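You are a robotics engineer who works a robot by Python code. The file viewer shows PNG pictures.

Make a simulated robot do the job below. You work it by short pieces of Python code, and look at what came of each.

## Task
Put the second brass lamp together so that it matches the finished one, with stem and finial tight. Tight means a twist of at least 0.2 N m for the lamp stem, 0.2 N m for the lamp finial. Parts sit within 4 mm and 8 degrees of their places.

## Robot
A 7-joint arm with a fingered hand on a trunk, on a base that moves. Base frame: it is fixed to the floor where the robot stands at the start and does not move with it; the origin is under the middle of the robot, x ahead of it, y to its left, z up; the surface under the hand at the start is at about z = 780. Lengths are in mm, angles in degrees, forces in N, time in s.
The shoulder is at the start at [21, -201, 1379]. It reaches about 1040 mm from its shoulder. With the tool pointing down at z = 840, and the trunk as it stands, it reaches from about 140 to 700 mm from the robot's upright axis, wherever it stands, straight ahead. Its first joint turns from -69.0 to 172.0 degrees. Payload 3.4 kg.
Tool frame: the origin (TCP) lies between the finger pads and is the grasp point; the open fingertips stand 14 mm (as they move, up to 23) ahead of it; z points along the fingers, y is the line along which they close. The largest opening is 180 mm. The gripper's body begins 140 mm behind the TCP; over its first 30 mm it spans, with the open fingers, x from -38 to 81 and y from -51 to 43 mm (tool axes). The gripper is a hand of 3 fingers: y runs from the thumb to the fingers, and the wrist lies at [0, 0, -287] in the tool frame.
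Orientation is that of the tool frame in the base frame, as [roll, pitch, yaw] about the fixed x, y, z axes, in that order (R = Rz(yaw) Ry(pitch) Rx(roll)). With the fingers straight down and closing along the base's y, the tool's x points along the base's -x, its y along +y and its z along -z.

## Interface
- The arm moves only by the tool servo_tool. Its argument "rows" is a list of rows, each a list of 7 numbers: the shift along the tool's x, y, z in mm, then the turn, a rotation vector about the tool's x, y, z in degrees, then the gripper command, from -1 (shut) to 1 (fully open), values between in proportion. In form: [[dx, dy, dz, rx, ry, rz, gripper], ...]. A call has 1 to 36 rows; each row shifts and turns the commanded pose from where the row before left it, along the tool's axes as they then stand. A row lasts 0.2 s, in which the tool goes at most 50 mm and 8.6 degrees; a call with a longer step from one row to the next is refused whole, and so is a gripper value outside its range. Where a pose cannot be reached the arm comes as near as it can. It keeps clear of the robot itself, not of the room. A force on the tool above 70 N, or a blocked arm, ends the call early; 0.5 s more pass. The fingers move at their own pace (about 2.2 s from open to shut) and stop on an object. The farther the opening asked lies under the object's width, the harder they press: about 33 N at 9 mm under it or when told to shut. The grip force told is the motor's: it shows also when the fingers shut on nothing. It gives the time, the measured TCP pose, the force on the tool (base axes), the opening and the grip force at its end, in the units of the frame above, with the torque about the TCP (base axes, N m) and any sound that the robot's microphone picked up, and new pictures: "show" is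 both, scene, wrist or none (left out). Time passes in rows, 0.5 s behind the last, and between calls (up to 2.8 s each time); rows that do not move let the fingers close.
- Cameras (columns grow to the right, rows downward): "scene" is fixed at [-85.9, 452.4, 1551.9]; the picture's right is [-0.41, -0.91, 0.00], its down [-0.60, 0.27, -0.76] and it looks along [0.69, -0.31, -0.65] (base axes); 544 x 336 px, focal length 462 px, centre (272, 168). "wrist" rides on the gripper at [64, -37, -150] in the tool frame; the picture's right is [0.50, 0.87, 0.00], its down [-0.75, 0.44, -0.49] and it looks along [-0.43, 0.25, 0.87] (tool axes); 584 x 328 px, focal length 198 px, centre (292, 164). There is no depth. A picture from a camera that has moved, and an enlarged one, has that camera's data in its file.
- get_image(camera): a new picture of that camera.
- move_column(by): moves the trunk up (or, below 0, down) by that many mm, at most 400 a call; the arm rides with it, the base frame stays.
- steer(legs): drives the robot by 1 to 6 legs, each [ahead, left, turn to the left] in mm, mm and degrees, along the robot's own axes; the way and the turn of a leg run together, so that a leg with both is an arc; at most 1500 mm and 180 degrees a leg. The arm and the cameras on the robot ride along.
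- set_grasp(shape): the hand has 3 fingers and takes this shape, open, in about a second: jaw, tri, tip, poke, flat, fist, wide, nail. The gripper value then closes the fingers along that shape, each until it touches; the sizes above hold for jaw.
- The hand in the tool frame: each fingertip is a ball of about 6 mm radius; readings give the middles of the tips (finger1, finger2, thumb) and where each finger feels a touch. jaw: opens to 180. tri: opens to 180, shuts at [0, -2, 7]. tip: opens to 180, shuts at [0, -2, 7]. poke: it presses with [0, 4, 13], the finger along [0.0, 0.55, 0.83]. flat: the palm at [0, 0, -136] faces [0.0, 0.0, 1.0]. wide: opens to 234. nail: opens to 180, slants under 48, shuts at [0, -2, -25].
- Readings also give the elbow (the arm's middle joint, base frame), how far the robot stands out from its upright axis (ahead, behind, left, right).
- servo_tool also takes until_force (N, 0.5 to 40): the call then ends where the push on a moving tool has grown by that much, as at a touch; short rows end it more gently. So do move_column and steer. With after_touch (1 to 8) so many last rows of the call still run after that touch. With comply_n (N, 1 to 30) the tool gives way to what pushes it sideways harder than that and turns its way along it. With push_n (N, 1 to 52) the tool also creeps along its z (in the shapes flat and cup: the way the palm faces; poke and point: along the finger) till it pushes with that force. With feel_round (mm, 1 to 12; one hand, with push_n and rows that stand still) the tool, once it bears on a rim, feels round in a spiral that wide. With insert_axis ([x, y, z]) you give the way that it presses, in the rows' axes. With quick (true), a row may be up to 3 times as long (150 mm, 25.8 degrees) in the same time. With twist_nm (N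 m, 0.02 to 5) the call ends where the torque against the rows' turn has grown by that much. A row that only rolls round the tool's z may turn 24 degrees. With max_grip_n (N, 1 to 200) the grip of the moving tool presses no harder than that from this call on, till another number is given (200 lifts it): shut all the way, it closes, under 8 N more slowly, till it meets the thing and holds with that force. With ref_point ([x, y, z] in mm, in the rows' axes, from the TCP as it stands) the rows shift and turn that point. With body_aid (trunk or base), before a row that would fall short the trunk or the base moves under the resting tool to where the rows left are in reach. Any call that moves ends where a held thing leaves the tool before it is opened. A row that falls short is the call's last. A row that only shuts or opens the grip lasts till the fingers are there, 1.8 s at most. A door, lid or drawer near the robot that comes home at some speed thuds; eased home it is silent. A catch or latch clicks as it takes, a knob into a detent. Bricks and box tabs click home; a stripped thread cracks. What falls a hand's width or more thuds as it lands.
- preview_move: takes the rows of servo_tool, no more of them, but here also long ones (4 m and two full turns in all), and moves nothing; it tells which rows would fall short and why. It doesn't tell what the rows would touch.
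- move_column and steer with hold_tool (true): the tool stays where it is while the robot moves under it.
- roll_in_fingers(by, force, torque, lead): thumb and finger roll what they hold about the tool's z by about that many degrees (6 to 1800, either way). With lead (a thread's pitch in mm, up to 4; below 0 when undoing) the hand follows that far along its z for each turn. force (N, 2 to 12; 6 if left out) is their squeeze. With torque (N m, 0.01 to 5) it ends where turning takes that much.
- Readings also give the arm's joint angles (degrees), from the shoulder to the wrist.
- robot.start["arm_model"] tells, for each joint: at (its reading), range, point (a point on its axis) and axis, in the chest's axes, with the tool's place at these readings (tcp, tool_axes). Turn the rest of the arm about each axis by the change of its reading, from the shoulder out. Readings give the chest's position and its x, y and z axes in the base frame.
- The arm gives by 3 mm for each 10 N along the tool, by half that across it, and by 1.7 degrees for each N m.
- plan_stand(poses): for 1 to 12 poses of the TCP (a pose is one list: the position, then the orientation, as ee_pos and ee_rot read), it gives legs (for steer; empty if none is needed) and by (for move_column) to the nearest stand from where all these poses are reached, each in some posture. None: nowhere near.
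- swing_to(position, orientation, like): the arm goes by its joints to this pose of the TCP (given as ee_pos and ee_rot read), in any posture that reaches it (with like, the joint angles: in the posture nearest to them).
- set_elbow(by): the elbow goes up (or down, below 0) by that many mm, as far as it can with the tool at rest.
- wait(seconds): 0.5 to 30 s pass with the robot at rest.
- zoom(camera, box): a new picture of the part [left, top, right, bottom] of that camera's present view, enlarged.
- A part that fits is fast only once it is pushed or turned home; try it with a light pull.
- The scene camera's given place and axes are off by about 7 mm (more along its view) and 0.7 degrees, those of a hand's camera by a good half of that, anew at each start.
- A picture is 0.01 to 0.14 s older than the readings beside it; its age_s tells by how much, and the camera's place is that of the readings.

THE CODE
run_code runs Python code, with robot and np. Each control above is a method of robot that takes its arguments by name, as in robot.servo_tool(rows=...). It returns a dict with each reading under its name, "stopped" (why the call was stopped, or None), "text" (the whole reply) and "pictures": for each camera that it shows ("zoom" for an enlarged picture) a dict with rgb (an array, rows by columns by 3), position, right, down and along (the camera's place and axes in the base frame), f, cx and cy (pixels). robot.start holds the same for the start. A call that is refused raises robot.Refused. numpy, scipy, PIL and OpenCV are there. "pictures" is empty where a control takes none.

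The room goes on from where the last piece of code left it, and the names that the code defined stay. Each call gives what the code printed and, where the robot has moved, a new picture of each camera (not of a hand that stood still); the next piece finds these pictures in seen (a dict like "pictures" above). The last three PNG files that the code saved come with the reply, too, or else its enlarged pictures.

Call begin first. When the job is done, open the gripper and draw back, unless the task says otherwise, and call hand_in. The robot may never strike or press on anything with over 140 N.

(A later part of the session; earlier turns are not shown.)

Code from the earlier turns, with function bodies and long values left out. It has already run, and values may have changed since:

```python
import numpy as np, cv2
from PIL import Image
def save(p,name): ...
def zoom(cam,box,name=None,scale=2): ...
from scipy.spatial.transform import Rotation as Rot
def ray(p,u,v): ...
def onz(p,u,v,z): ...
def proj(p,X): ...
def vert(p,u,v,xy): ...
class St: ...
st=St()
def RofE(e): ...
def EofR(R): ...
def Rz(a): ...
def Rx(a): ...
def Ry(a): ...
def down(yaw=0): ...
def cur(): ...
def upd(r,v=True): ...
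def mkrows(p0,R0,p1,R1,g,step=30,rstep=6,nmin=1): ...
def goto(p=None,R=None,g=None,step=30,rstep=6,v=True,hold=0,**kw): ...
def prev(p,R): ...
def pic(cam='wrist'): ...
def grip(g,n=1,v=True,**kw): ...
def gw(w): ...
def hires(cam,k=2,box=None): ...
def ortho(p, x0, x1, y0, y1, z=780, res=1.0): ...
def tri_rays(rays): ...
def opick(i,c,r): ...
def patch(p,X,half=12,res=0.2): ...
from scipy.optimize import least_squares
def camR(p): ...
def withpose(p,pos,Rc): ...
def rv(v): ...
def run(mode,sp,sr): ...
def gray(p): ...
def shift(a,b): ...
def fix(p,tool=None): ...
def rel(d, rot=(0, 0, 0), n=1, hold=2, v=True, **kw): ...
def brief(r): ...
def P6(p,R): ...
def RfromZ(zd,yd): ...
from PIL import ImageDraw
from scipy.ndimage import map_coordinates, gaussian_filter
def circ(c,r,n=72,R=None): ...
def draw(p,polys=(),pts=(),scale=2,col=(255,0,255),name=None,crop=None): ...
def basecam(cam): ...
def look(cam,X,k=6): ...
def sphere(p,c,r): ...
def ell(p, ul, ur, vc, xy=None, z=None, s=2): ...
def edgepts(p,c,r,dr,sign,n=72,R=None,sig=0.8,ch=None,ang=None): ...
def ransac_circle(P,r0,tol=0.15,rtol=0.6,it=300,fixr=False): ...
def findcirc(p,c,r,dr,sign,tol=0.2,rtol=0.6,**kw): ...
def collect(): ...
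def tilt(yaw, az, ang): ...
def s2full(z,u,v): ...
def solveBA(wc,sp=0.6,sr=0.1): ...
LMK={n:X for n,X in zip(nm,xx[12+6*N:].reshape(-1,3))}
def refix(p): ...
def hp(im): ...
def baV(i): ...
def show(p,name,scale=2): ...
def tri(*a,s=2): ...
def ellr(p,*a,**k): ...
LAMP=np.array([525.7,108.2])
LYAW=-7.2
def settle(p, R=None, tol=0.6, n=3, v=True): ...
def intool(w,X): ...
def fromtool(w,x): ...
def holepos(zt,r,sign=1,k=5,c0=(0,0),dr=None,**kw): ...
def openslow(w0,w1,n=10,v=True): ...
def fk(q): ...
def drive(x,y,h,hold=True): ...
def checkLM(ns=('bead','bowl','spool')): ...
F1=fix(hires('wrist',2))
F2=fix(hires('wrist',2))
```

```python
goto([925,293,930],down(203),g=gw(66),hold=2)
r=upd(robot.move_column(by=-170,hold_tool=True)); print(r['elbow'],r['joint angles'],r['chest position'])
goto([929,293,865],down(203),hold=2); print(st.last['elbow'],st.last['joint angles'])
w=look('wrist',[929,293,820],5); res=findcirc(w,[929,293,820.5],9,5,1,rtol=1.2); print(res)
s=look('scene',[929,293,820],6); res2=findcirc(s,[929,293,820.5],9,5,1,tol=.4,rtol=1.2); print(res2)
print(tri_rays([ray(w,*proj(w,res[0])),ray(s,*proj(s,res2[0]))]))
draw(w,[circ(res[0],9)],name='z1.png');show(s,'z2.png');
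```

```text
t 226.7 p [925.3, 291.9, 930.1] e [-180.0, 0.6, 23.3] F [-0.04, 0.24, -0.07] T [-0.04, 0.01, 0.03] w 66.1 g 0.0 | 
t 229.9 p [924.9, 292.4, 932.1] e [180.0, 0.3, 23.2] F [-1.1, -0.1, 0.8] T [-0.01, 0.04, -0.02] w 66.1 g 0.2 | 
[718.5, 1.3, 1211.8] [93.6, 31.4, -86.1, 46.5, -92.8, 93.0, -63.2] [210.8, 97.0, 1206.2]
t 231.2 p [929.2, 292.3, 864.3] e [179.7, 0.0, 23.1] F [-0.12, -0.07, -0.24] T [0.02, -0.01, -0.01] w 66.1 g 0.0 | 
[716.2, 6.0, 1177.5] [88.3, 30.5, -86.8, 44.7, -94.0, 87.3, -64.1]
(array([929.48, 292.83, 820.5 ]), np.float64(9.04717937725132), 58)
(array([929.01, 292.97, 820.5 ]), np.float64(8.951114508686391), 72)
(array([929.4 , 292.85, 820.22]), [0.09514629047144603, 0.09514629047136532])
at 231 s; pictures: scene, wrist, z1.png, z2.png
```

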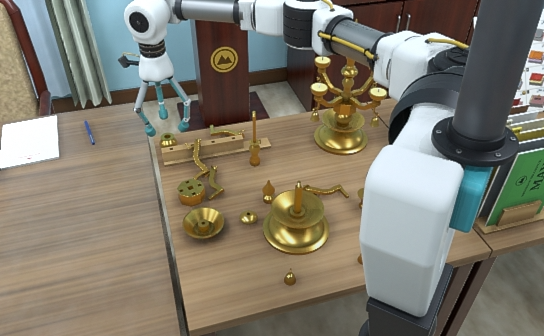

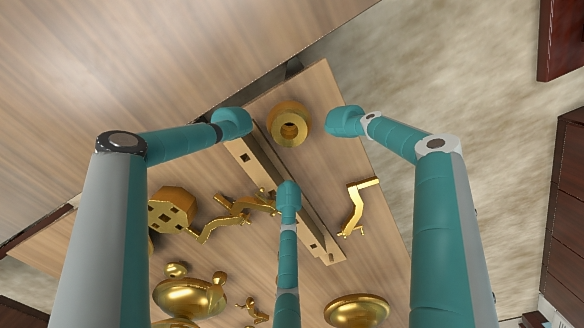

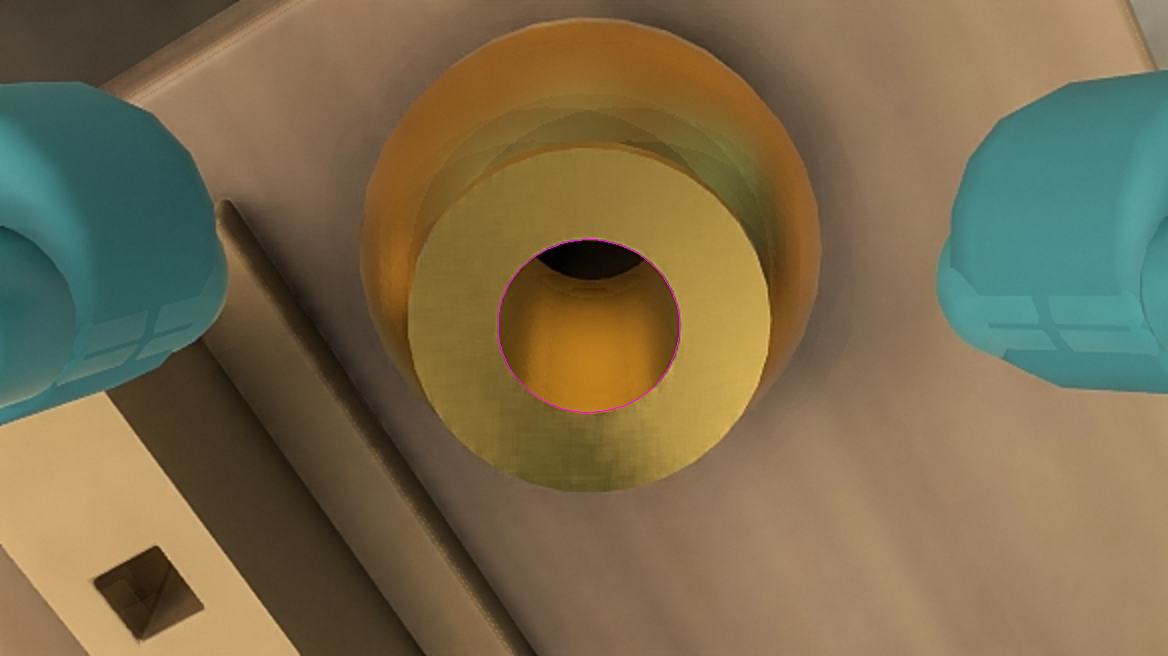

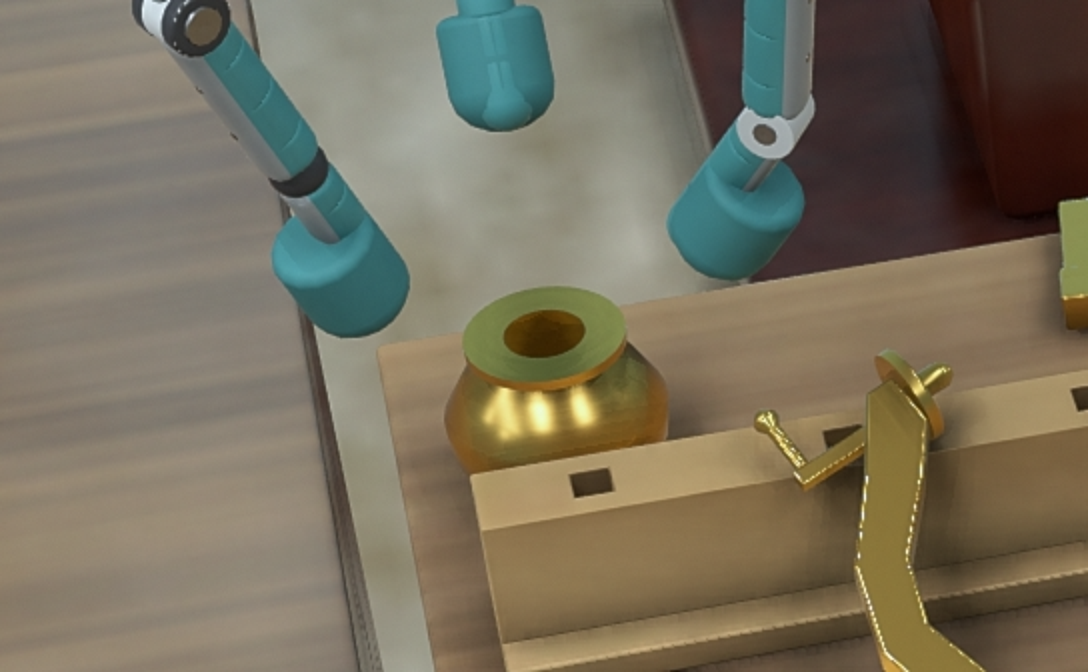

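```python
print(vert(s,556/2,412/2,[929.4,292.9]))
B=np.array([929.4,292.9])
goto([*B,835],down(203),g=gw(60),step=10,hold=2); settle([*B,835],down(203))
r=goto([*B,806.5],down(203),step=4,until_force=3); settle([*B,806.5],down(203))
r=grip(-1,5,max_grip_n=18); print(r['fingertips'])
r=rel([0,0,12],n=4,hold=4); print(r['fingertips'],r['elbow'])
show(look('scene',[*B,820],6),'z1.png');
```

```text
[929.46 293.27 798.33]
t 232.4 p [929.8, 293.1, 833.3] e [-179.9, -0.2, 23.3] F [-0.07, -0.02, -0.09] T [0.03, -0.01, -0.03] w 58.4 g 0.1 | 
tcp [929.86 292.23 834.81] err [-0.46  0.67  0.19]
t 237.0 p [928.3, 292.8, 807.9] e [179.9, -0.2, 23.2] F [0.2, -1.0, 0.0] T [0.0, 0.01, 0.01] w 58.4 g 0.1 | 
tcp [928.75 292.89 806.85] err [ 0.65  0.01 -0.35]
t 240.7 p [928.9, 293.0, 806.6] e [179.8, -0.2, 22.9] F [-0.12, 0.38, -0.17] T [-0.01, -0.03, 0.0] w 43.1 g 18.0 | touch: [[20.3, 12.7, 6.9], [-20.1, 13.4, 6.9], [0.8, -23.2, 6.0]]
[[23.0, 14.1, 7.0], [-22.9, 14.2, 7.2], [-0.3, -27.3, 5.5]]
t 242.4 p [929.8, 292.3, 817.6] e [179.9, -0.1, 22.9] F [0.42, 0.23, -3.58] T [-0.01, -0.03, -0.01] w 43.0 g 18.2 | touch: [[21.5, 12.5, 6.8], [-19.6, 13.5, 6.9], [0.5, -23.0, 6.5]]
[[23.0, 14.1, 7.0], [-22.9, 14.2, 7.2], [-0.3, -27.3, 5.5]] [713.8, 8.2, 1156.1]
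at 242 s; pictures: scene, wrist, z1.png
```

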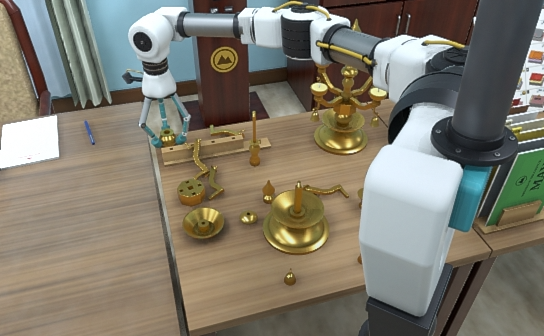

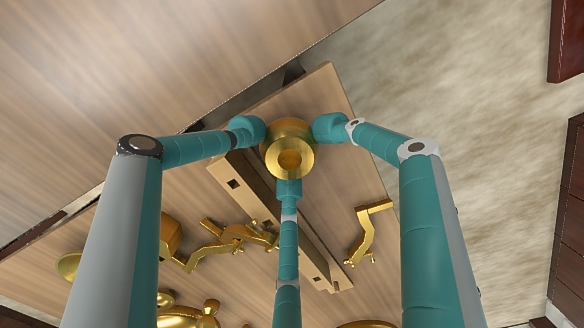

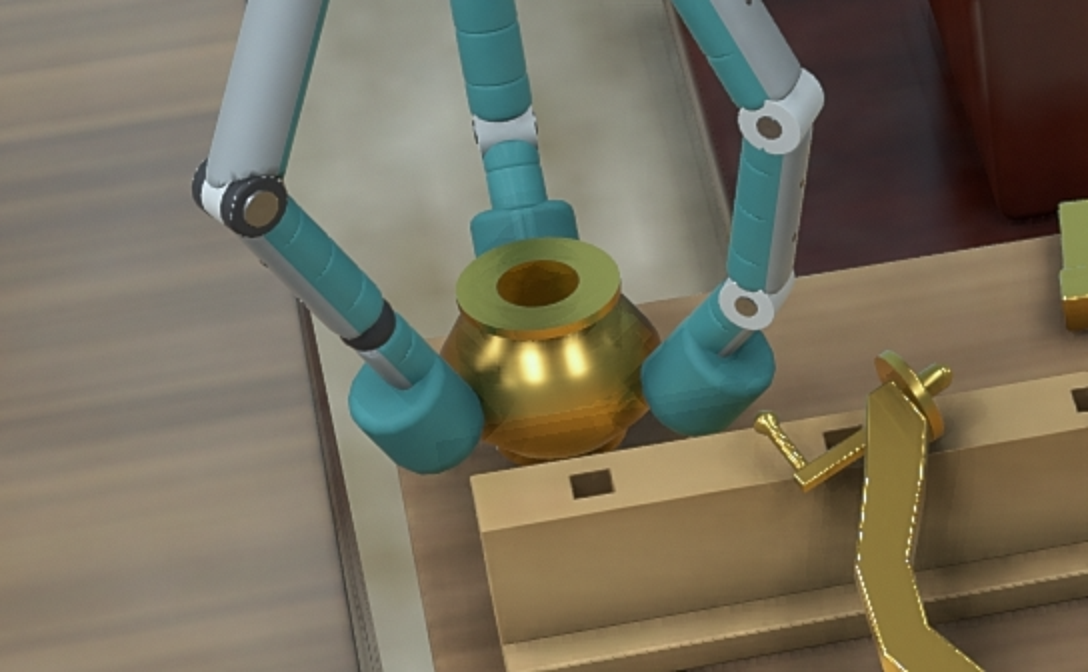

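```python
def fit3d(items,c,Rn=np.eye(3),iters=3,free_tilt=True):
    # items: (cam, r, dz, sign, dr) circles on a common axis through c
    c=np.array(c,float)
    for it in range(iters):
        rays=[]
        for (p,r,dz,sg,dr) in items:
            P=edgepts(p,c+Rn[:,2]*dz,r,dr if it==0 else min(dr,1.0),sg,R=Rn,n=90); d=P-p['position']; rays.append((p['position'],d,r,dz))
        def f(x):
            Rr=rv([x[3],x[4],0])@Rn if free_tilt else Rn; n=Rr[:,2]; out=[]
            for o,d,r,dz in rays:
                cc=x[:3]+n*dz; t=((cc-o)@n)/(d@n); out.append(np.linalg.norm(o+d*t[:,None]-cc,axis=1)-r)
            out.append(x[3:]*0.002); out.append((x[:3]-c)*0.002)
            return np.concatenate(out)
        s=least_squares(f,np.r_[c,0,0],loss='cauchy',f_scale=0.3 if it==0 else 0.12); c=s.x[:3]
        if free_tilt: Rn=rv([s.x[3],s.x[4],0])@Rn
    print('fit c',c,'axis deg',np.degrees(Rn[:2,2]),'inl',np.mean(np.abs(s.fun)<0.2).round(2))
    return c,Rn
goto([925,293,930],down(203),step=20)
r=upd(robot.move_column(by=170,hold_tool=True)); print(r['elbow'])
goto([860,280,985],down(203),step=20)
goto([600,200,985],down(240),step=25)
goto([*LAMP,975],down(275),step=20,hold=2); print(st.last['elbow'],st.last['joint angles'])
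b=basecam('wrist'); c=fromtool(b,[0,0,-14]); w=look('wrist',c,5); s=look('scene',c-[0,0,25],6)
c,Rn=fit3d([(w,9,0,1,3),(s,9,0,1,3),(w,17.9,0,0,2),(s,17.9,0,0,2)],c); print(intool(w,c))
draw(w,[circ(c,9,R=Rn),circ(c,17.9,R=Rn)],name='z1.png'); draw(s,[circ(c,9,R=Rn),circ(c,17.9,R=Rn),circ(c-40*Rn[:,2],17,R=Rn)],[[*LAMP,926.3]],name='z2.png');
```

```text
t 244.2 p [924.2, 293.6, 930.9] e [179.9, -0.1, 22.9] F [-0.9, 0.4, -3.5] T [-0.02, 0.01, 0.02] w 43.3 g 18.2 | touch: [[22.0, 12.2, 7.4], [-18.7, 13.8, 6.3], [1.0, -22.7, 6.0]]
t 247.2 p [924.1, 293.3, 928.9] e [179.8, 0.0, 23.0] F [0.0, 0.9, -2.9] T [0.0, 0.01, 0.03] w 43.0 g 18.4 | touch: [[20.4, 12.3, 7.4], [-18.7, 13.3, 6.5], [0.6, -22.7, 6.0]]
[685.2, 36.4, 1295.7]
t 248.8 p [859.7, 278.9, 987.4] e [-179.8, -0.1, 22.8] F [0.4, 0.0, -3.8] T [0.0, 0.02, -0.04] w 43.0 g 17.8 | touch: [[21.2, 12.2, 6.8], [-19.3, 13.2, 6.5], [1.2, -23.7, 5.9]]
t 251.8 p [600.0, 199.5, 985.4] e [-179.6, 0.0, 60.4] F [0.6, 1.1, -3.9] T [0.01, -0.04, -0.02] w 41.9 g 18.5 | touch: [[21.2, 11.9, 7.4], [-18.4, 13.5, 6.6], [1.1, -23.4, 7.4]]
t 255.0 p [524.6, 108.9, 973.9] e [179.6, 0.4, 94.8] F [0.12, -0.21, -3.55] T [0.02, 0.01, 0.0] w 42.3 g 18.0 | touch: [[21.0, 11.6, 7.0], [-19.0, 13.6, 7.4], [1.2, -22.6, 6.1]]
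[679.0, -201.3, 1325.2] [78.2, 59.4, -97.8, 134.2, -107.4, 82.1, -73.4]
fit c [525.01 110.92 989.62] axis deg [-0.13  0.36] inl 0.89
[  2.2    0.38 -15.9 ]
at 255 s; pictures: scene, wrist, z1.png, z2.png
```

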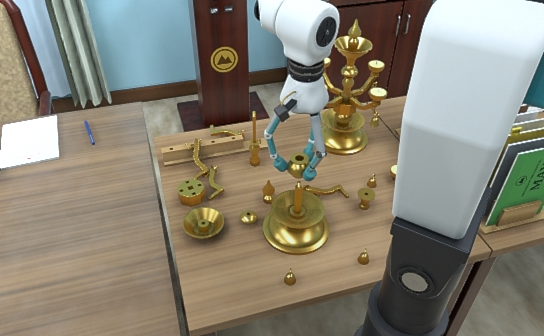

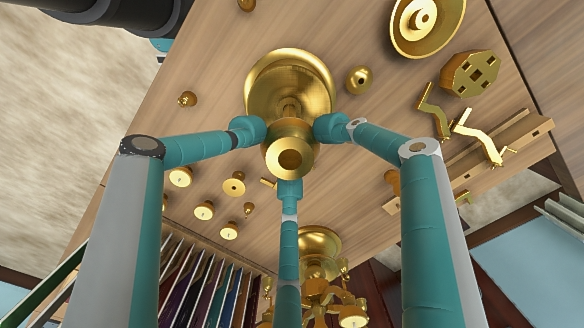

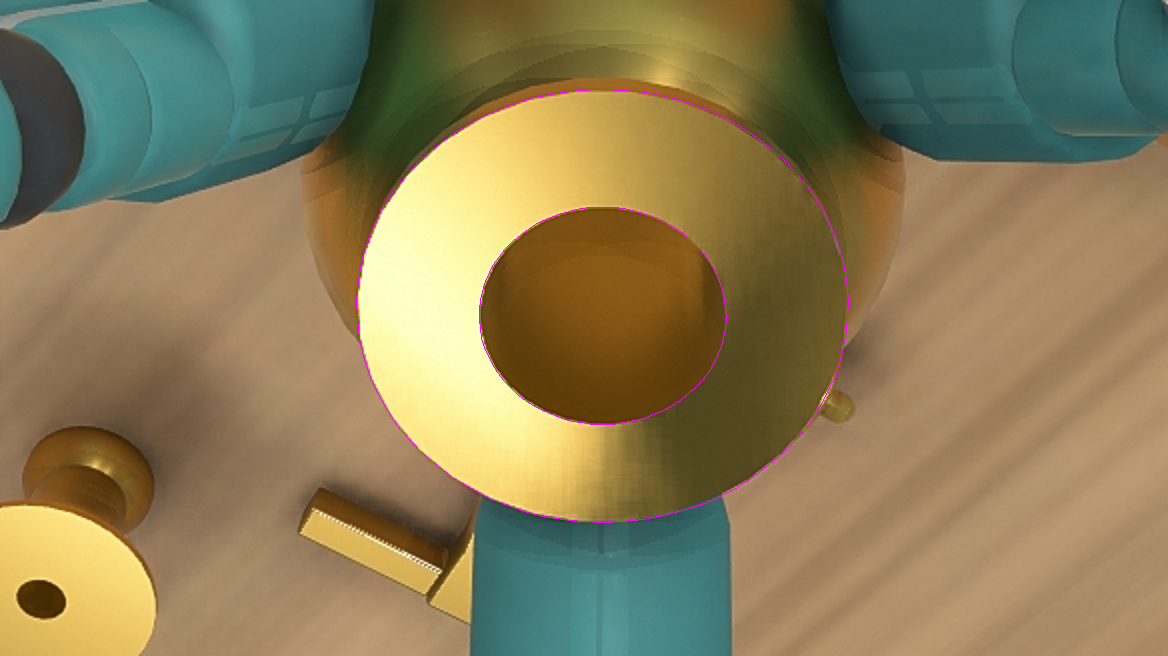

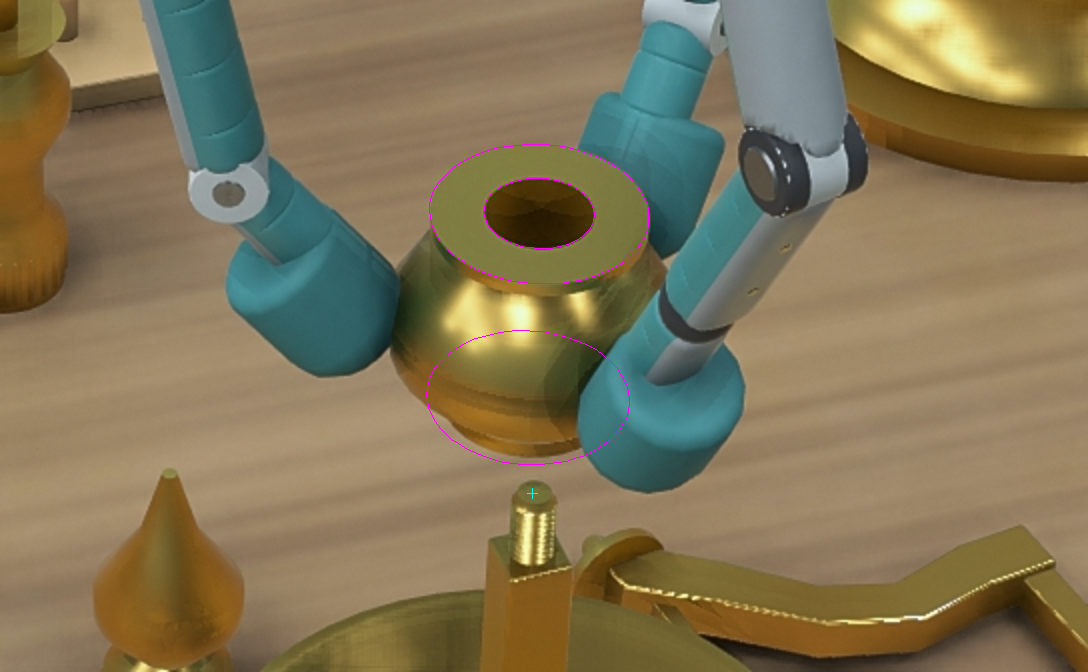

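```python
LAMP=np.array([526.1,107.6])
def meas_round(zt,circles,k=5,tiltfit=True,c0=(0,0),dz=0):
    b=basecam('wrist'); c=fromtool(b,[c0[0],c0[1],zt]); w=look('wrist',c,k); s=look('scene',c-[0,0,dz],6)
    it=[(p,r,d,sg,dr) for p in (w,s) for (r,d,sg,dr) in circles]
    c,Rn=fit3d(it,c,free_tilt=tiltfit); 
    a=draw(w,[circ(c+Rn[:,2]*d,r,R=Rn) for r,d,_,_ in circles],scale=1); b=draw(s,[circ(c+Rn[:,2]*d,r,R=Rn) for r,d,_,_ in circles],scale=1)
    Image.fromarray(np.hstack([a,b[:328]])).save('m.png')
    return c,Rn,w,s
rel([LAMP[0]-c[0],LAMP[1]-c[1],0]); 
r=rel([0,0,-31],n=10,hold=0,until_force=3)
for k in range(3):
    c,Rn,w,s=meas_round(-15.5,[(9,0,1,3),(17.9,0,0,2)]); bot=c-40*Rn[:,2]; e=LAMP-bot[:2]; print(e)
    if np.linalg.norm(e)<0.6: break
    rel([*e,0],v=False)
r=rel([0,0,-(bot[2]-839.5)+2],n=30,hold=0,until_force=3)
```

```text
t 256.2 p [528.3, 104.8, 973.4] e [179.7, 0.4, 94.8] F [-0.15, 0.3, -3.68] T [0.0, -0.02, 0.02] w 42.6 g 17.8 | touch: [[20.7, 12.3, 6.0], [-19.0, 13.6, 5.7], [1.1, -23.6, 5.6]]
t 258.9 p [526.8, 104.2, 942.1] e [179.6, 0.4, 94.8] F [0.4, -0.3, -2.7] T [-0.02, -0.04, 0.0] w 42.6 g 18.2 | touch: [[20.7, 11.9, 5.7], [-18.7, 14.3, 6.6], [1.1, -23.1, 6.2]]
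fit c [526.39 107.5  958.89] axis deg [-0.1  0.5] inl 0.72
[-0.36  0.45]
t 264.4 p [528.1, 104.9, 881.7] e [179.7, 0.4, 94.8] F [-1.2, 1.7, -4.8] T [-0.03, 0.04, 0.03] w 42.6 g 18.2 | touch: [[21.4, 12.9, 6.3], [-19.5, 14.5, 7.2], [0.4, -22.6, 6.3]] stopped in row 25: the force on the tool changed by as much as was asked; the commanded pose now lies on the row's line, as far along as the tool got
at 264 s; pictures: scene, wrist, m.png
```

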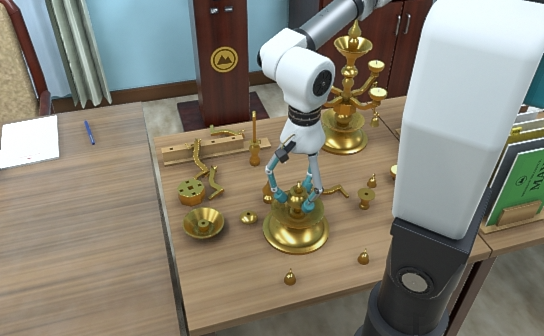

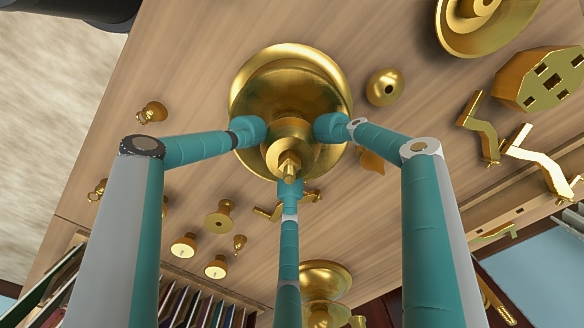

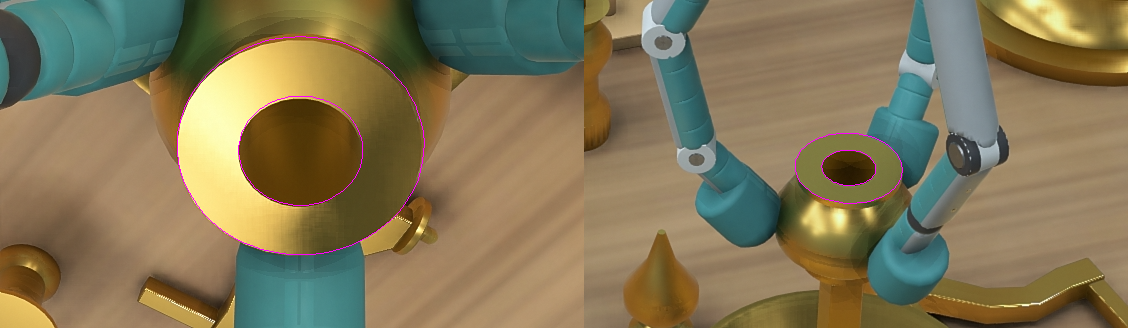

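```python
rel([-0.6,0.7,0],hold=3)
r=goto([*cur()[0][:2],862],step=2,until_force=4)
r=rel([0,0,0],hold=3)
c,Rn,w,s=meas_round(-15.5,[(9,0,1,3),(17.9,0,0,2)])
```

```text
t 265.9 p [527.9, 105.3, 881.6] e [179.6, 0.4, 94.8] F [-0.82, -0.04, -3.45] T [-0.02, 0.01, 0.01] w 42.8 g 18.2 | touch: [[20.8, 13.8, 5.5], [-18.4, 14.1, 7.0], [1.8, -22.2, 6.2]]
t 268.5 p [527.0, 106.3, 863.8] e [179.6, 0.4, 94.8] F [-1.0, 0.3, 0.8] T [0.0, -0.01, -0.01] w 42.8 g 18.2 | touch: [[21.7, 13.3, 6.0], [-19.2, 14.4, 7.0], [1.3, -21.7, 6.3]]
t 270.0 p [527.0, 106.4, 863.8] e [179.6, 0.4, 94.8] F [-1.14, -0.47, -0.17] T [-0.01, 0.01, 0.03] w 42.4 g 18.1 | touch: [[21.1, 14.0, 6.3], [-18.9, 13.8, 6.6], [1.0, -21.5, 6.0]]
fit c [528.48 107.24 878.8 ] axis deg [-3.42  5.65] inl 0.38
at 270 s; pictures: scene, wrist, m.png
```

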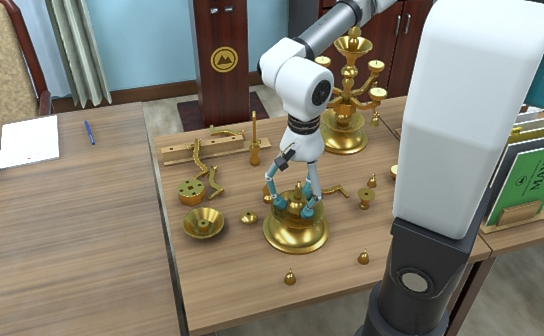

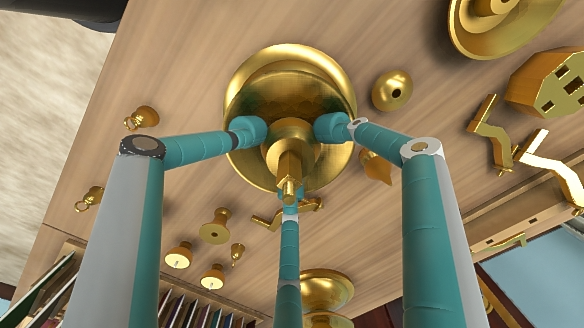

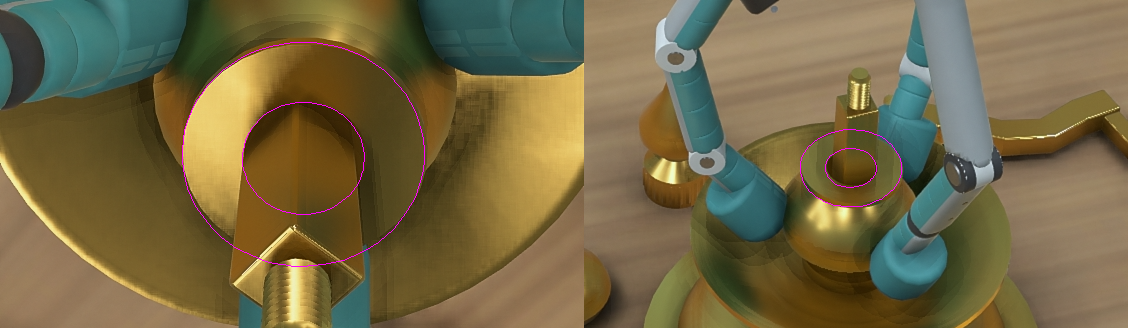

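```python
openslow(40,62,6)
goto([*cur()[0][:2],975],step=20)
b=basecam('wrist'); w=look('wrist',[*LAMP,915],6); s=look('scene',[*LAMP,900],6)
def sq(c,a,yaw): return np.array(c,float)+(np.array([[1,1,0],[1,-1,0],[-1,-1,0],[-1,1,0],[1,1,0]])*a/2)@Rz(yaw).T
a=draw(w,[sq([*LAMP,912.5],11,LYAW),circ([*LAMP,926.3],2.8)],scale=2,name='z1.png'); draw(s,[sq([*LAMP,912.5],11,LYAW),circ([*LAMP,926.3],2.8),circ([*LAMP,879.3],17.9)],name='z2.png')
goto([719,292,975],down(303),g=gw(76))
goto([719,292,870],down(303),hold=2); print(st.last['elbow'])
wh=look('wrist',LMK['hub'],3)
def gridview(p,X,half,res,z=None,polys=(),name=None,step=10):
    X=np.array(X,float); z=X[2] if z is None else z
    im=Image.fromarray(ortho(p,X[0]-half,X[0]+half,X[1]-half,X[1]+half,z,res)); d=ImageDraw.Draw(im)
    for P in polys: d.line([((X[1]+half-q[1])/res,(X[0]+half-q[0])/res) for q in P],fill=(255,0,255))
    if name: im.save(name)
    return np.array(im)
Hc=LMK['hub']
gridview(wh,Hc,40,0.1,polys=[sq(Hc,12.4,3)]+[sq(Hc+Rz(3+90*k)@[22.4,0,0],8.6,3) for k in range(4)],name='z3.png');
```

```text
t 272.0 p [528.4, 106.2, 863.1] e [179.6, 0.4, 94.8] F [-0.55, -0.22, 0.37] T [0.01, 0.0, 0.01] w 62.2 g 0.1 | 
t 273.8 p [527.8, 106.4, 975.2] e [179.6, 0.3, 94.8] F [-0.2, 0.2, -0.6] T [0.02, 0.02, 0.01] w 62.5 g 0.2 | 
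t 276.2 p [720.0, 292.3, 974.7] e [-179.8, -0.1, 123.0] F [0.4, 0.4, 0.6] T [0.0, -0.02, -0.02] w 75.4 g 0.2 | 
t 277.9 p [718.6, 292.7, 870.0] e [179.9, 0.0, 123.0] F [-0.05, 0.15, -0.27] T [0.0, 0.01, -0.01] w 75.4 g 0.1 | 
[691.5, -43.7, 1276.3]
at 278 s; pictures: scene, wrist, z1.png, z2.png, z3.png
```

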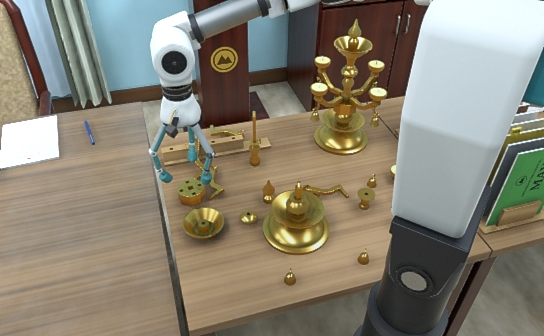

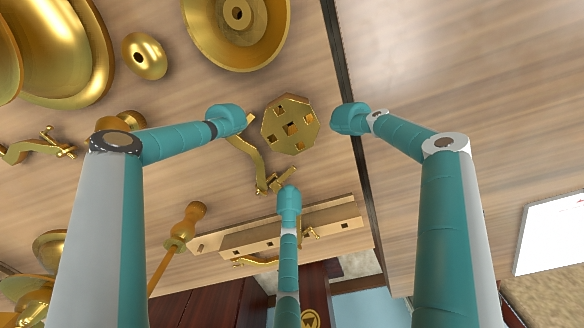

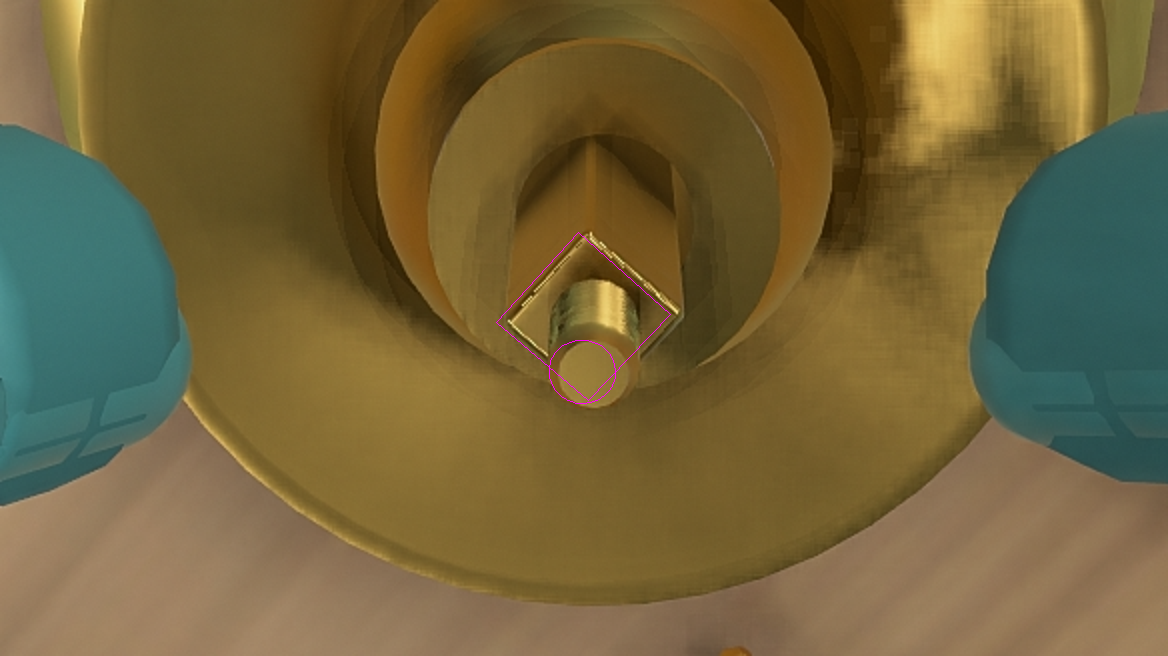

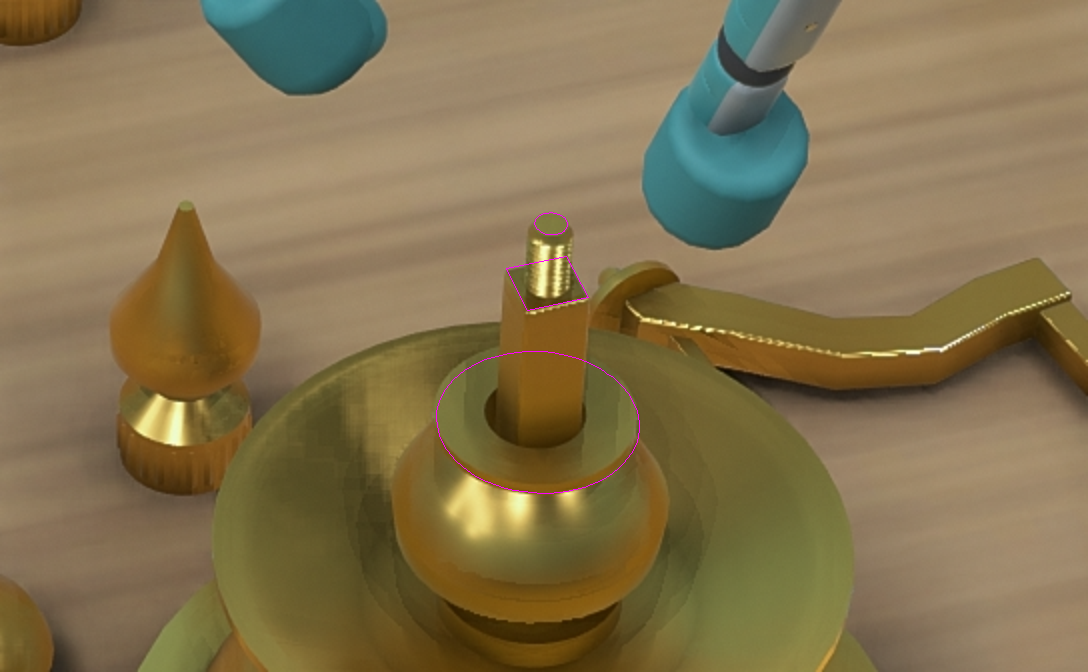

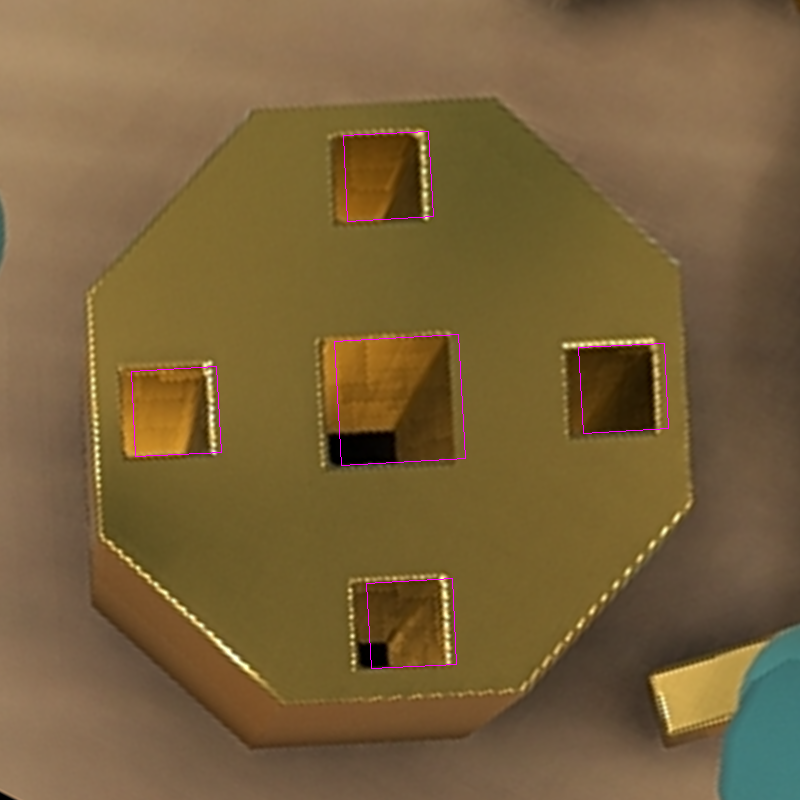

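```python
LAMP=np.array([526.5,107.9])
Hx=np.array([719.1,292.9])
goto([*Hx,835],down(303),g=gw(72),step=10,hold=2); settle([*Hx,835],down(303))
r=goto([*Hx,810],down(303),step=4,until_force=3); settle([*Hx,810],down(303))
r=grip(-1,5,max_grip_n=28); print(r['fingertips'])
r=rel([0,0,15],n=5,hold=4); print(r['fingertips'],r['elbow'])
show(look('scene',[*Hx,820],5),'z1.png');
```

```text
t 279.1 p [717.9, 291.0, 833.8] e [179.9, -0.1, 123.2] F [0.03, -0.26, 0.23] T [0.02, 0.04, 0.0] w 72.0 g 0.0 | 
tcp [718.97 291.89 835.29] err [ 0.13  1.01 -0.29]
t 283.2 p [720.3, 292.5, 809.1] e [180.0, -0.2, 123.0] F [-0.3, -0.2, 0.1] T [-0.03, -0.02, 0.04] w 72.0 g 0.0 | 
tcp [718.79 292.49 810.3 ] err [ 0.31  0.41 -0.3 ]
t 285.7 p [718.4, 291.9, 809.4] e [179.7, 0.2, 123.0] F [-0.01, -0.35, 0.26] T [0.06, -0.07, -0.01] w 57.6 g 28.0 | touch: [[26.5, 15.2, 7.3], [-26.0, 15.7, 7.2], [1.0, -30.2, 6.1]]
[[28.9, 17.8, 6.9], [-30.3, 16.9, 7.1], [-0.4, -32.2, 5.8]]
t 287.6 p [719.6, 292.6, 825.4] e [179.9, 0.3, 123.0] F [0.19, 0.2, -6.31] T [-0.04, 0.02, -0.01] w 57.3 g 28.1 | touch: [[27.8, 15.7, 7.4], [-25.8, 16.4, 6.7], [1.1, -29.4, 6.2]]
[[30.1, 17.3, 7.4], [-29.6, 18.3, 6.2], [-0.4, -32.2, 5.8]] [686.6, -30.5, 1255.2]
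at 288 s; pictures: scene, wrist, z1.png
```

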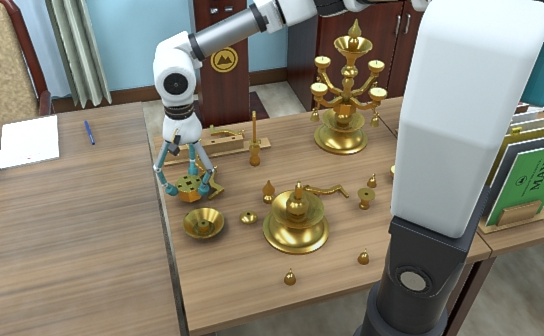

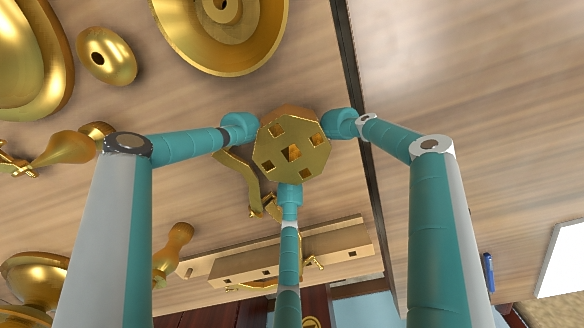

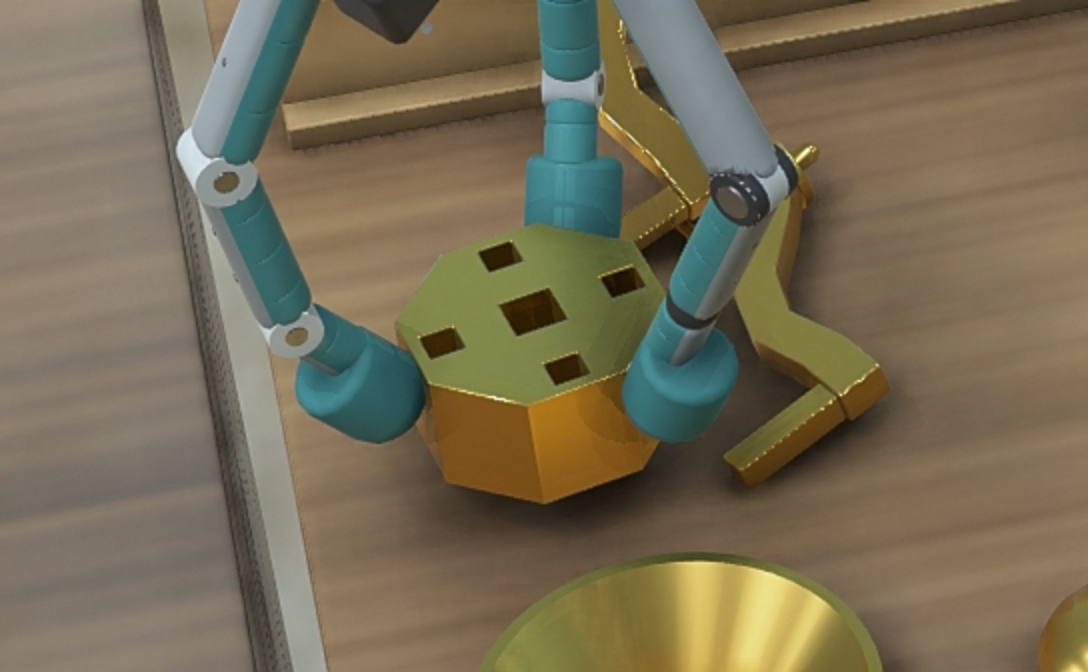

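```python
def segs_of(P): P=np.array(P,float); return [(P[i],P[i+1]) for i in range(len(P)-1)]
def sample(segs,ds=1.0,m=0.12):
    X=[];T=[]
    for a,b in segs:
        Ln=np.linalg.norm(b-a); n=max(1,int(Ln/ds))
        for t in (np.linspace(m,1-m,n) if n>1 else [0.5]): X.append(a+(b-a)*t); T.append((b-a)/Ln)
    return np.array(X),np.array(T)
def grads(p):
    if '_g' not in p:
        im=p['rgb'].astype(np.float32); p['_g']=[gaussian_filter(im[...,k],0.8) for k in range(3)]
    return p['_g']
def fitmodel(cs,p0,R0,sched=(2.5,1.5,0.8,0.5),dof=(1,1,1,1,1,1),v=True,prior=(5,8)):
    # cs: list of (cam, segs in object frame) ; segs may be a function of (cam,p,R)
    p=np.array(p0,float);R=np.array(R0);dof=np.array(dof,float); pi,Ri=p.copy(),R.copy()
    for sm in sched:
        M=[]
        for cam,segs in cs:
            X,T=sample(segs(cam,p,R) if callable(segs) else segs); Xw=p+X@R.T; uv=proj(cam,Xw); t=proj(cam,Xw+T@R.T*0.1)-uv; t/=np.linalg.norm(t,axis=1)[:,None]+1e-9; n=np.c_[-t[:,1],t[:,0]]
            sc=cam['f']/np.mean((Xw-cam['position'])@cam['along']); ss=np.linspace(-1,1,41)*max(sm*sc,2.5)
            Q=uv[:,None]+n[:,None]*ss[None,:,None]; H,Wd=cam['rgb'].shape[:2]
            ok=((Q[...,0]>2)&(Q[...,0]<Wd-2)&(Q[...,1]>2)&(Q[...,1]<H-2)).all(1)
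            vals=np.stack([map_coordinates(g,[Q[...,1]-.5,Q[...,0]-.5],order=1,mode='nearest') for g in grads(cam)],-1)
            teal=((vals[...,2]>vals[...,0]+8)).any(1); ok&=~teal
            d=np.linalg.norm(np.gradient(vals,axis=1),axis=2)/(ss[1]-ss[0]); d=gaussian_filter(d,(0,1))
            k=(d*np.exp(-0.5*(np.linspace(-1,1,41)/1.2)**2))[:,1:-1].argmax(1)+1; i=np.arange(len(X)); ok&=d[i,k]>3
            M.append((cam,X[ok],n[ok],Q[i,k][ok],sc))
        def f(x):
            x=x*dof; Rr=rv(x[3:])@R; pp=p+x[:3]
            out=[((proj(cam,pp+X@Rr.T)-q)*n).sum(1)/sc for cam,X,n,q,sc in M]
            out.append((pp-pi)/prior[0]*0.2); out.append(Rot.from_matrix(Rr@Ri.T).as_rotvec(degrees=True)/prior[1]*0.2)
            return np.concatenate(out)
        s=least_squares(f,np.zeros(6),loss='cauchy',f_scale=max(0.15,sm*0.25)); x=s.x*dof; p=p+x[:3];R=rv(x[3:])@R
    if v: print('fit p',p,'euler',EofR(R),'n',[len(m[1]) for m in M],'inl',np.mean(np.abs(s.fun)<0.3).round(2))
    return p,R
def tw(segs,p,R): return [np.array([p+R@a,p+R@b]) for a,b in segs]
octa=[Rz(22.5+45*k)@np.array([30/np.cos(np.pi/8),0,0]) for k in range(9)]
HUB=segs_of(octa)+segs_of(sq([0,0,0],13.0,0))+sum([segs_of(sq(Rz(90*k)@[22.4,0,0],9.2,0)) for k in range(4)],[])
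def two(w,s,polys,name='m.png',scale=1,pts=()):
    a=draw(w,polys,pts,scale=scale); b=draw(s,polys,pts,scale=scale); h=min(len(a),len(b)); Image.fromarray(np.hstack([a[:h],b[:h]])).save(name)
goto([719,293,980],down(303),step=20)
goto([*LAMP,980],down(293),step=20,hold=2)
def meas_hub():
    b=basecam('wrist'); c=fromtool(b,[0,0,-2.5]); w=look('wrist',c,3); s=look('scene',c-[0,0,20],6)
    p,R=fitmodel([(w,HUB),(s,HUB)],c,cur()[1]@down(303).T@Rz(3)); two(w,s,tw(HUB,p,R)+[sq([*LAMP,912.5],11,LYAW)],scale=1.5); return p,R
hp_,hR=meas_hub()
```

```text
t 289.8 p [719.9, 292.4, 980.9] e [-179.9, -0.1, 123.0] F [-0.2, -0.8, -7.4] T [-0.05, 0.01, -0.01] w 57.2 g 28.1 | touch: [[28.6, 16.1, 6.6], [-26.0, 17.3, 6.4], [0.9, -29.1, 6.3]]
t 293.3 p [524.4, 108.2, 978.1] e [-179.9, -0.2, 113.0] F [0.07, -0.34, -6.81] T [-0.01, 0.05, 0.01] w 56.8 g 27.6 | touch: [[26.4, 16.9, 6.7], [-26.0, 16.7, 7.6], [0.4, -27.9, 5.4]]
fit p [525.48 110.63 980.57] euler [-0.36  1.76 -7.02] n [346, 329] inl 0.76
at 293 s; pictures: scene, wrist, m.png
```

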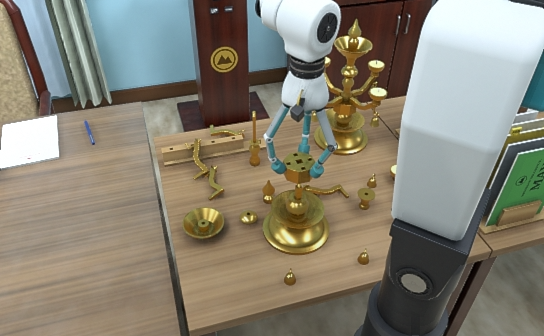

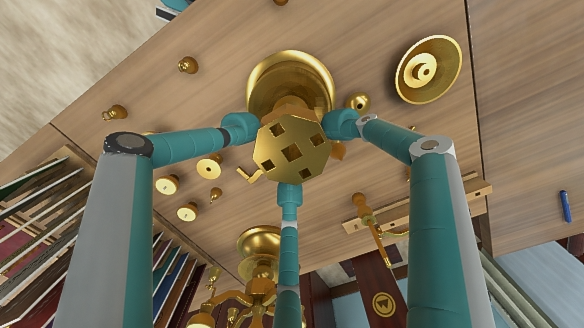

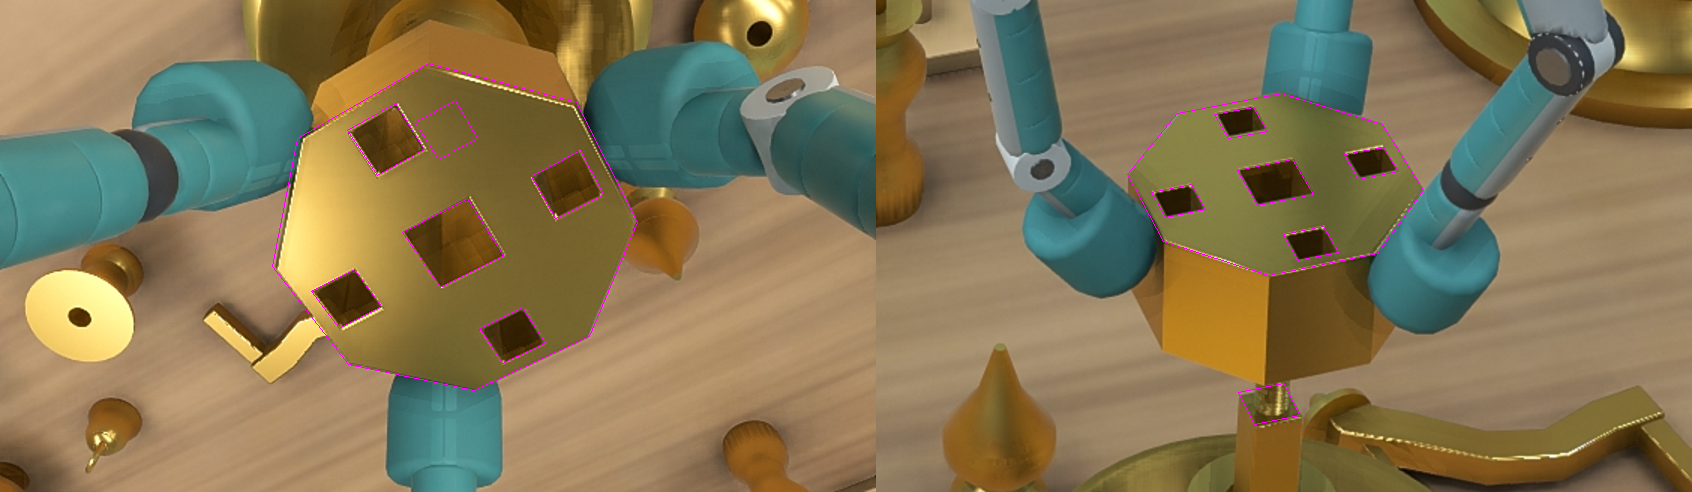

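```python
def moveobj(p,R,pt,Rt,n=1,hold=2,v=False,**kw):
    dR=Rt@R.T; tp=basecam('wrist')['tcp']; new=np.array(pt,float)+dR@(tp-p)
    return rel(new-tp,Rot.from_matrix(dR).as_rotvec(degrees=True),n=n,hold=hold,v=v,**kw)
moveobj(hp_,hR,[*LAMP,965],Rz(LYAW),n=3)
hp_,hR=meas_hub()
moveobj(hp_,hR,[*LAMP,949],Rz(LYAW),n=6,until_force=3,v=True)
for k in range(4):
    hp_,hR=meas_hub(); bot=hp_-32*hR[:,2]; e=LAMP-bot[:2]; print(e)
    if np.linalg.norm(e)<0.5: break
    rel([*(e*0.8),0],v=False)
```

```text
fit p [526.98 107.18 965.76] euler [ 0.6  -0.23 -7.37] n [361, 331] inl 0.6
t 296.2 p [525.5, 106.7, 945.5] e [178.7, 1.2, 112.7] F [-0.56, -0.36, -6.92] T [-0.03, -0.02, 0.0] w 56.7 g 27.9 | touch: [[27.2, 16.7, 6.6], [-25.6, 17.0, 7.7], [1.0, -29.5, 6.2]]
fit p [526.53 108.65 947.71] euler [ 0.2  -0.73 -7.37] n [346, 331] inl 0.81
[-0.45 -0.81]
fit p [526.88 107.14 947.44] euler [-0.21 -1.42 -7.37] n [348, 332] inl 0.84
[-1.16  0.98]
fit p [526.98 107.57 947.5 ] euler [-0.17 -1.43 -7.39] n [350, 331] inl 0.84
[-1.26  0.53]
fit p [524.88 108.53 947.9 ] euler [-0.03 -1.03 -7.24] n [347, 332] inl 0.86
[ 1.05 -0.54]
at 300 s; pictures: scene, wrist, m.png
```

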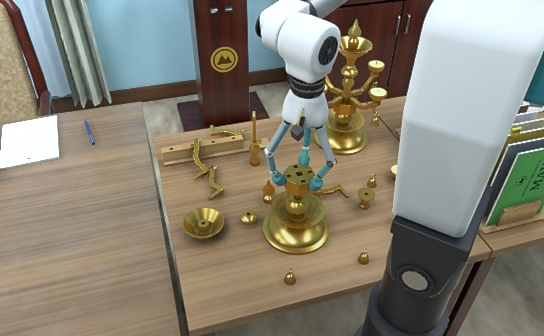

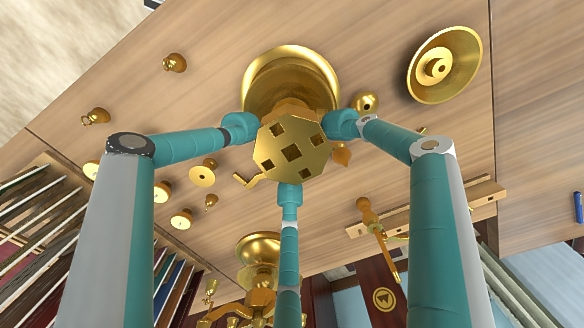

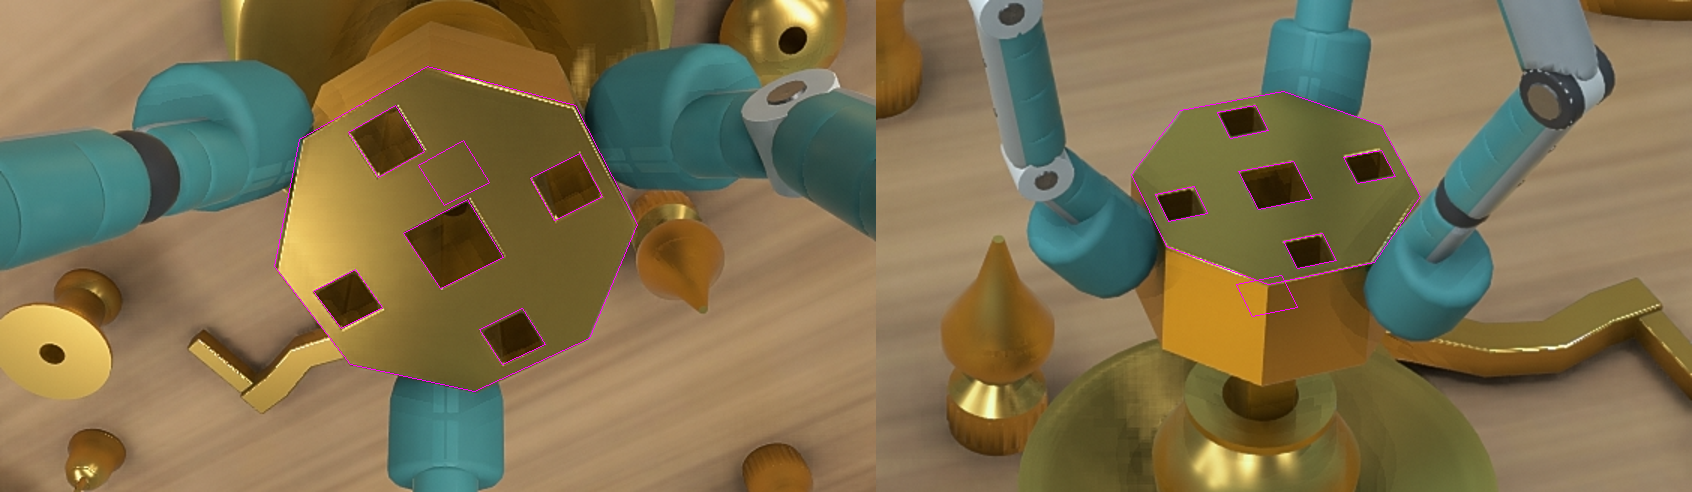

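```python
moveobj(hp_,hR,[hp_[0]*0.3+LAMP[0]*0.7,hp_[1]*0.3+LAMP[1]*0.7,hp_[2]],Rz(LYAW))
r=rel([0,0,-12],n=12,hold=0,until_force=4)
r=rel([0,0,0],hold=3)
hp_,hR=meas_hub()
```

```text
t 304.5 p [524.4, 106.1, 935.4] e [179.5, 0.5, 112.7] F [0.0, -1.4, -7.1] T [-0.06, 0.04, 0.01] w 55.6 g 27.9 | touch: [[26.8, 17.4, 6.7], [-25.3, 18.5, 7.0], [2.0, -28.4, 5.7]]
t 306.0 p [524.4, 106.2, 935.4] e [179.5, 0.5, 112.7] F [-0.48, -1.34, -6.49] T [-0.09, 0.03, 0.0] w 55.4 g 28.1 | touch: [[27.4, 17.1, 7.7], [-26.8, 18.1, 7.2], [1.5, -28.2, 6.0]]
fit p [526.49 107.75 935.7 ] euler [ 0.29 -0.32 -7.28] n [347, 332] inl 0.86
at 306 s; pictures: scene, wrist, m.png
```

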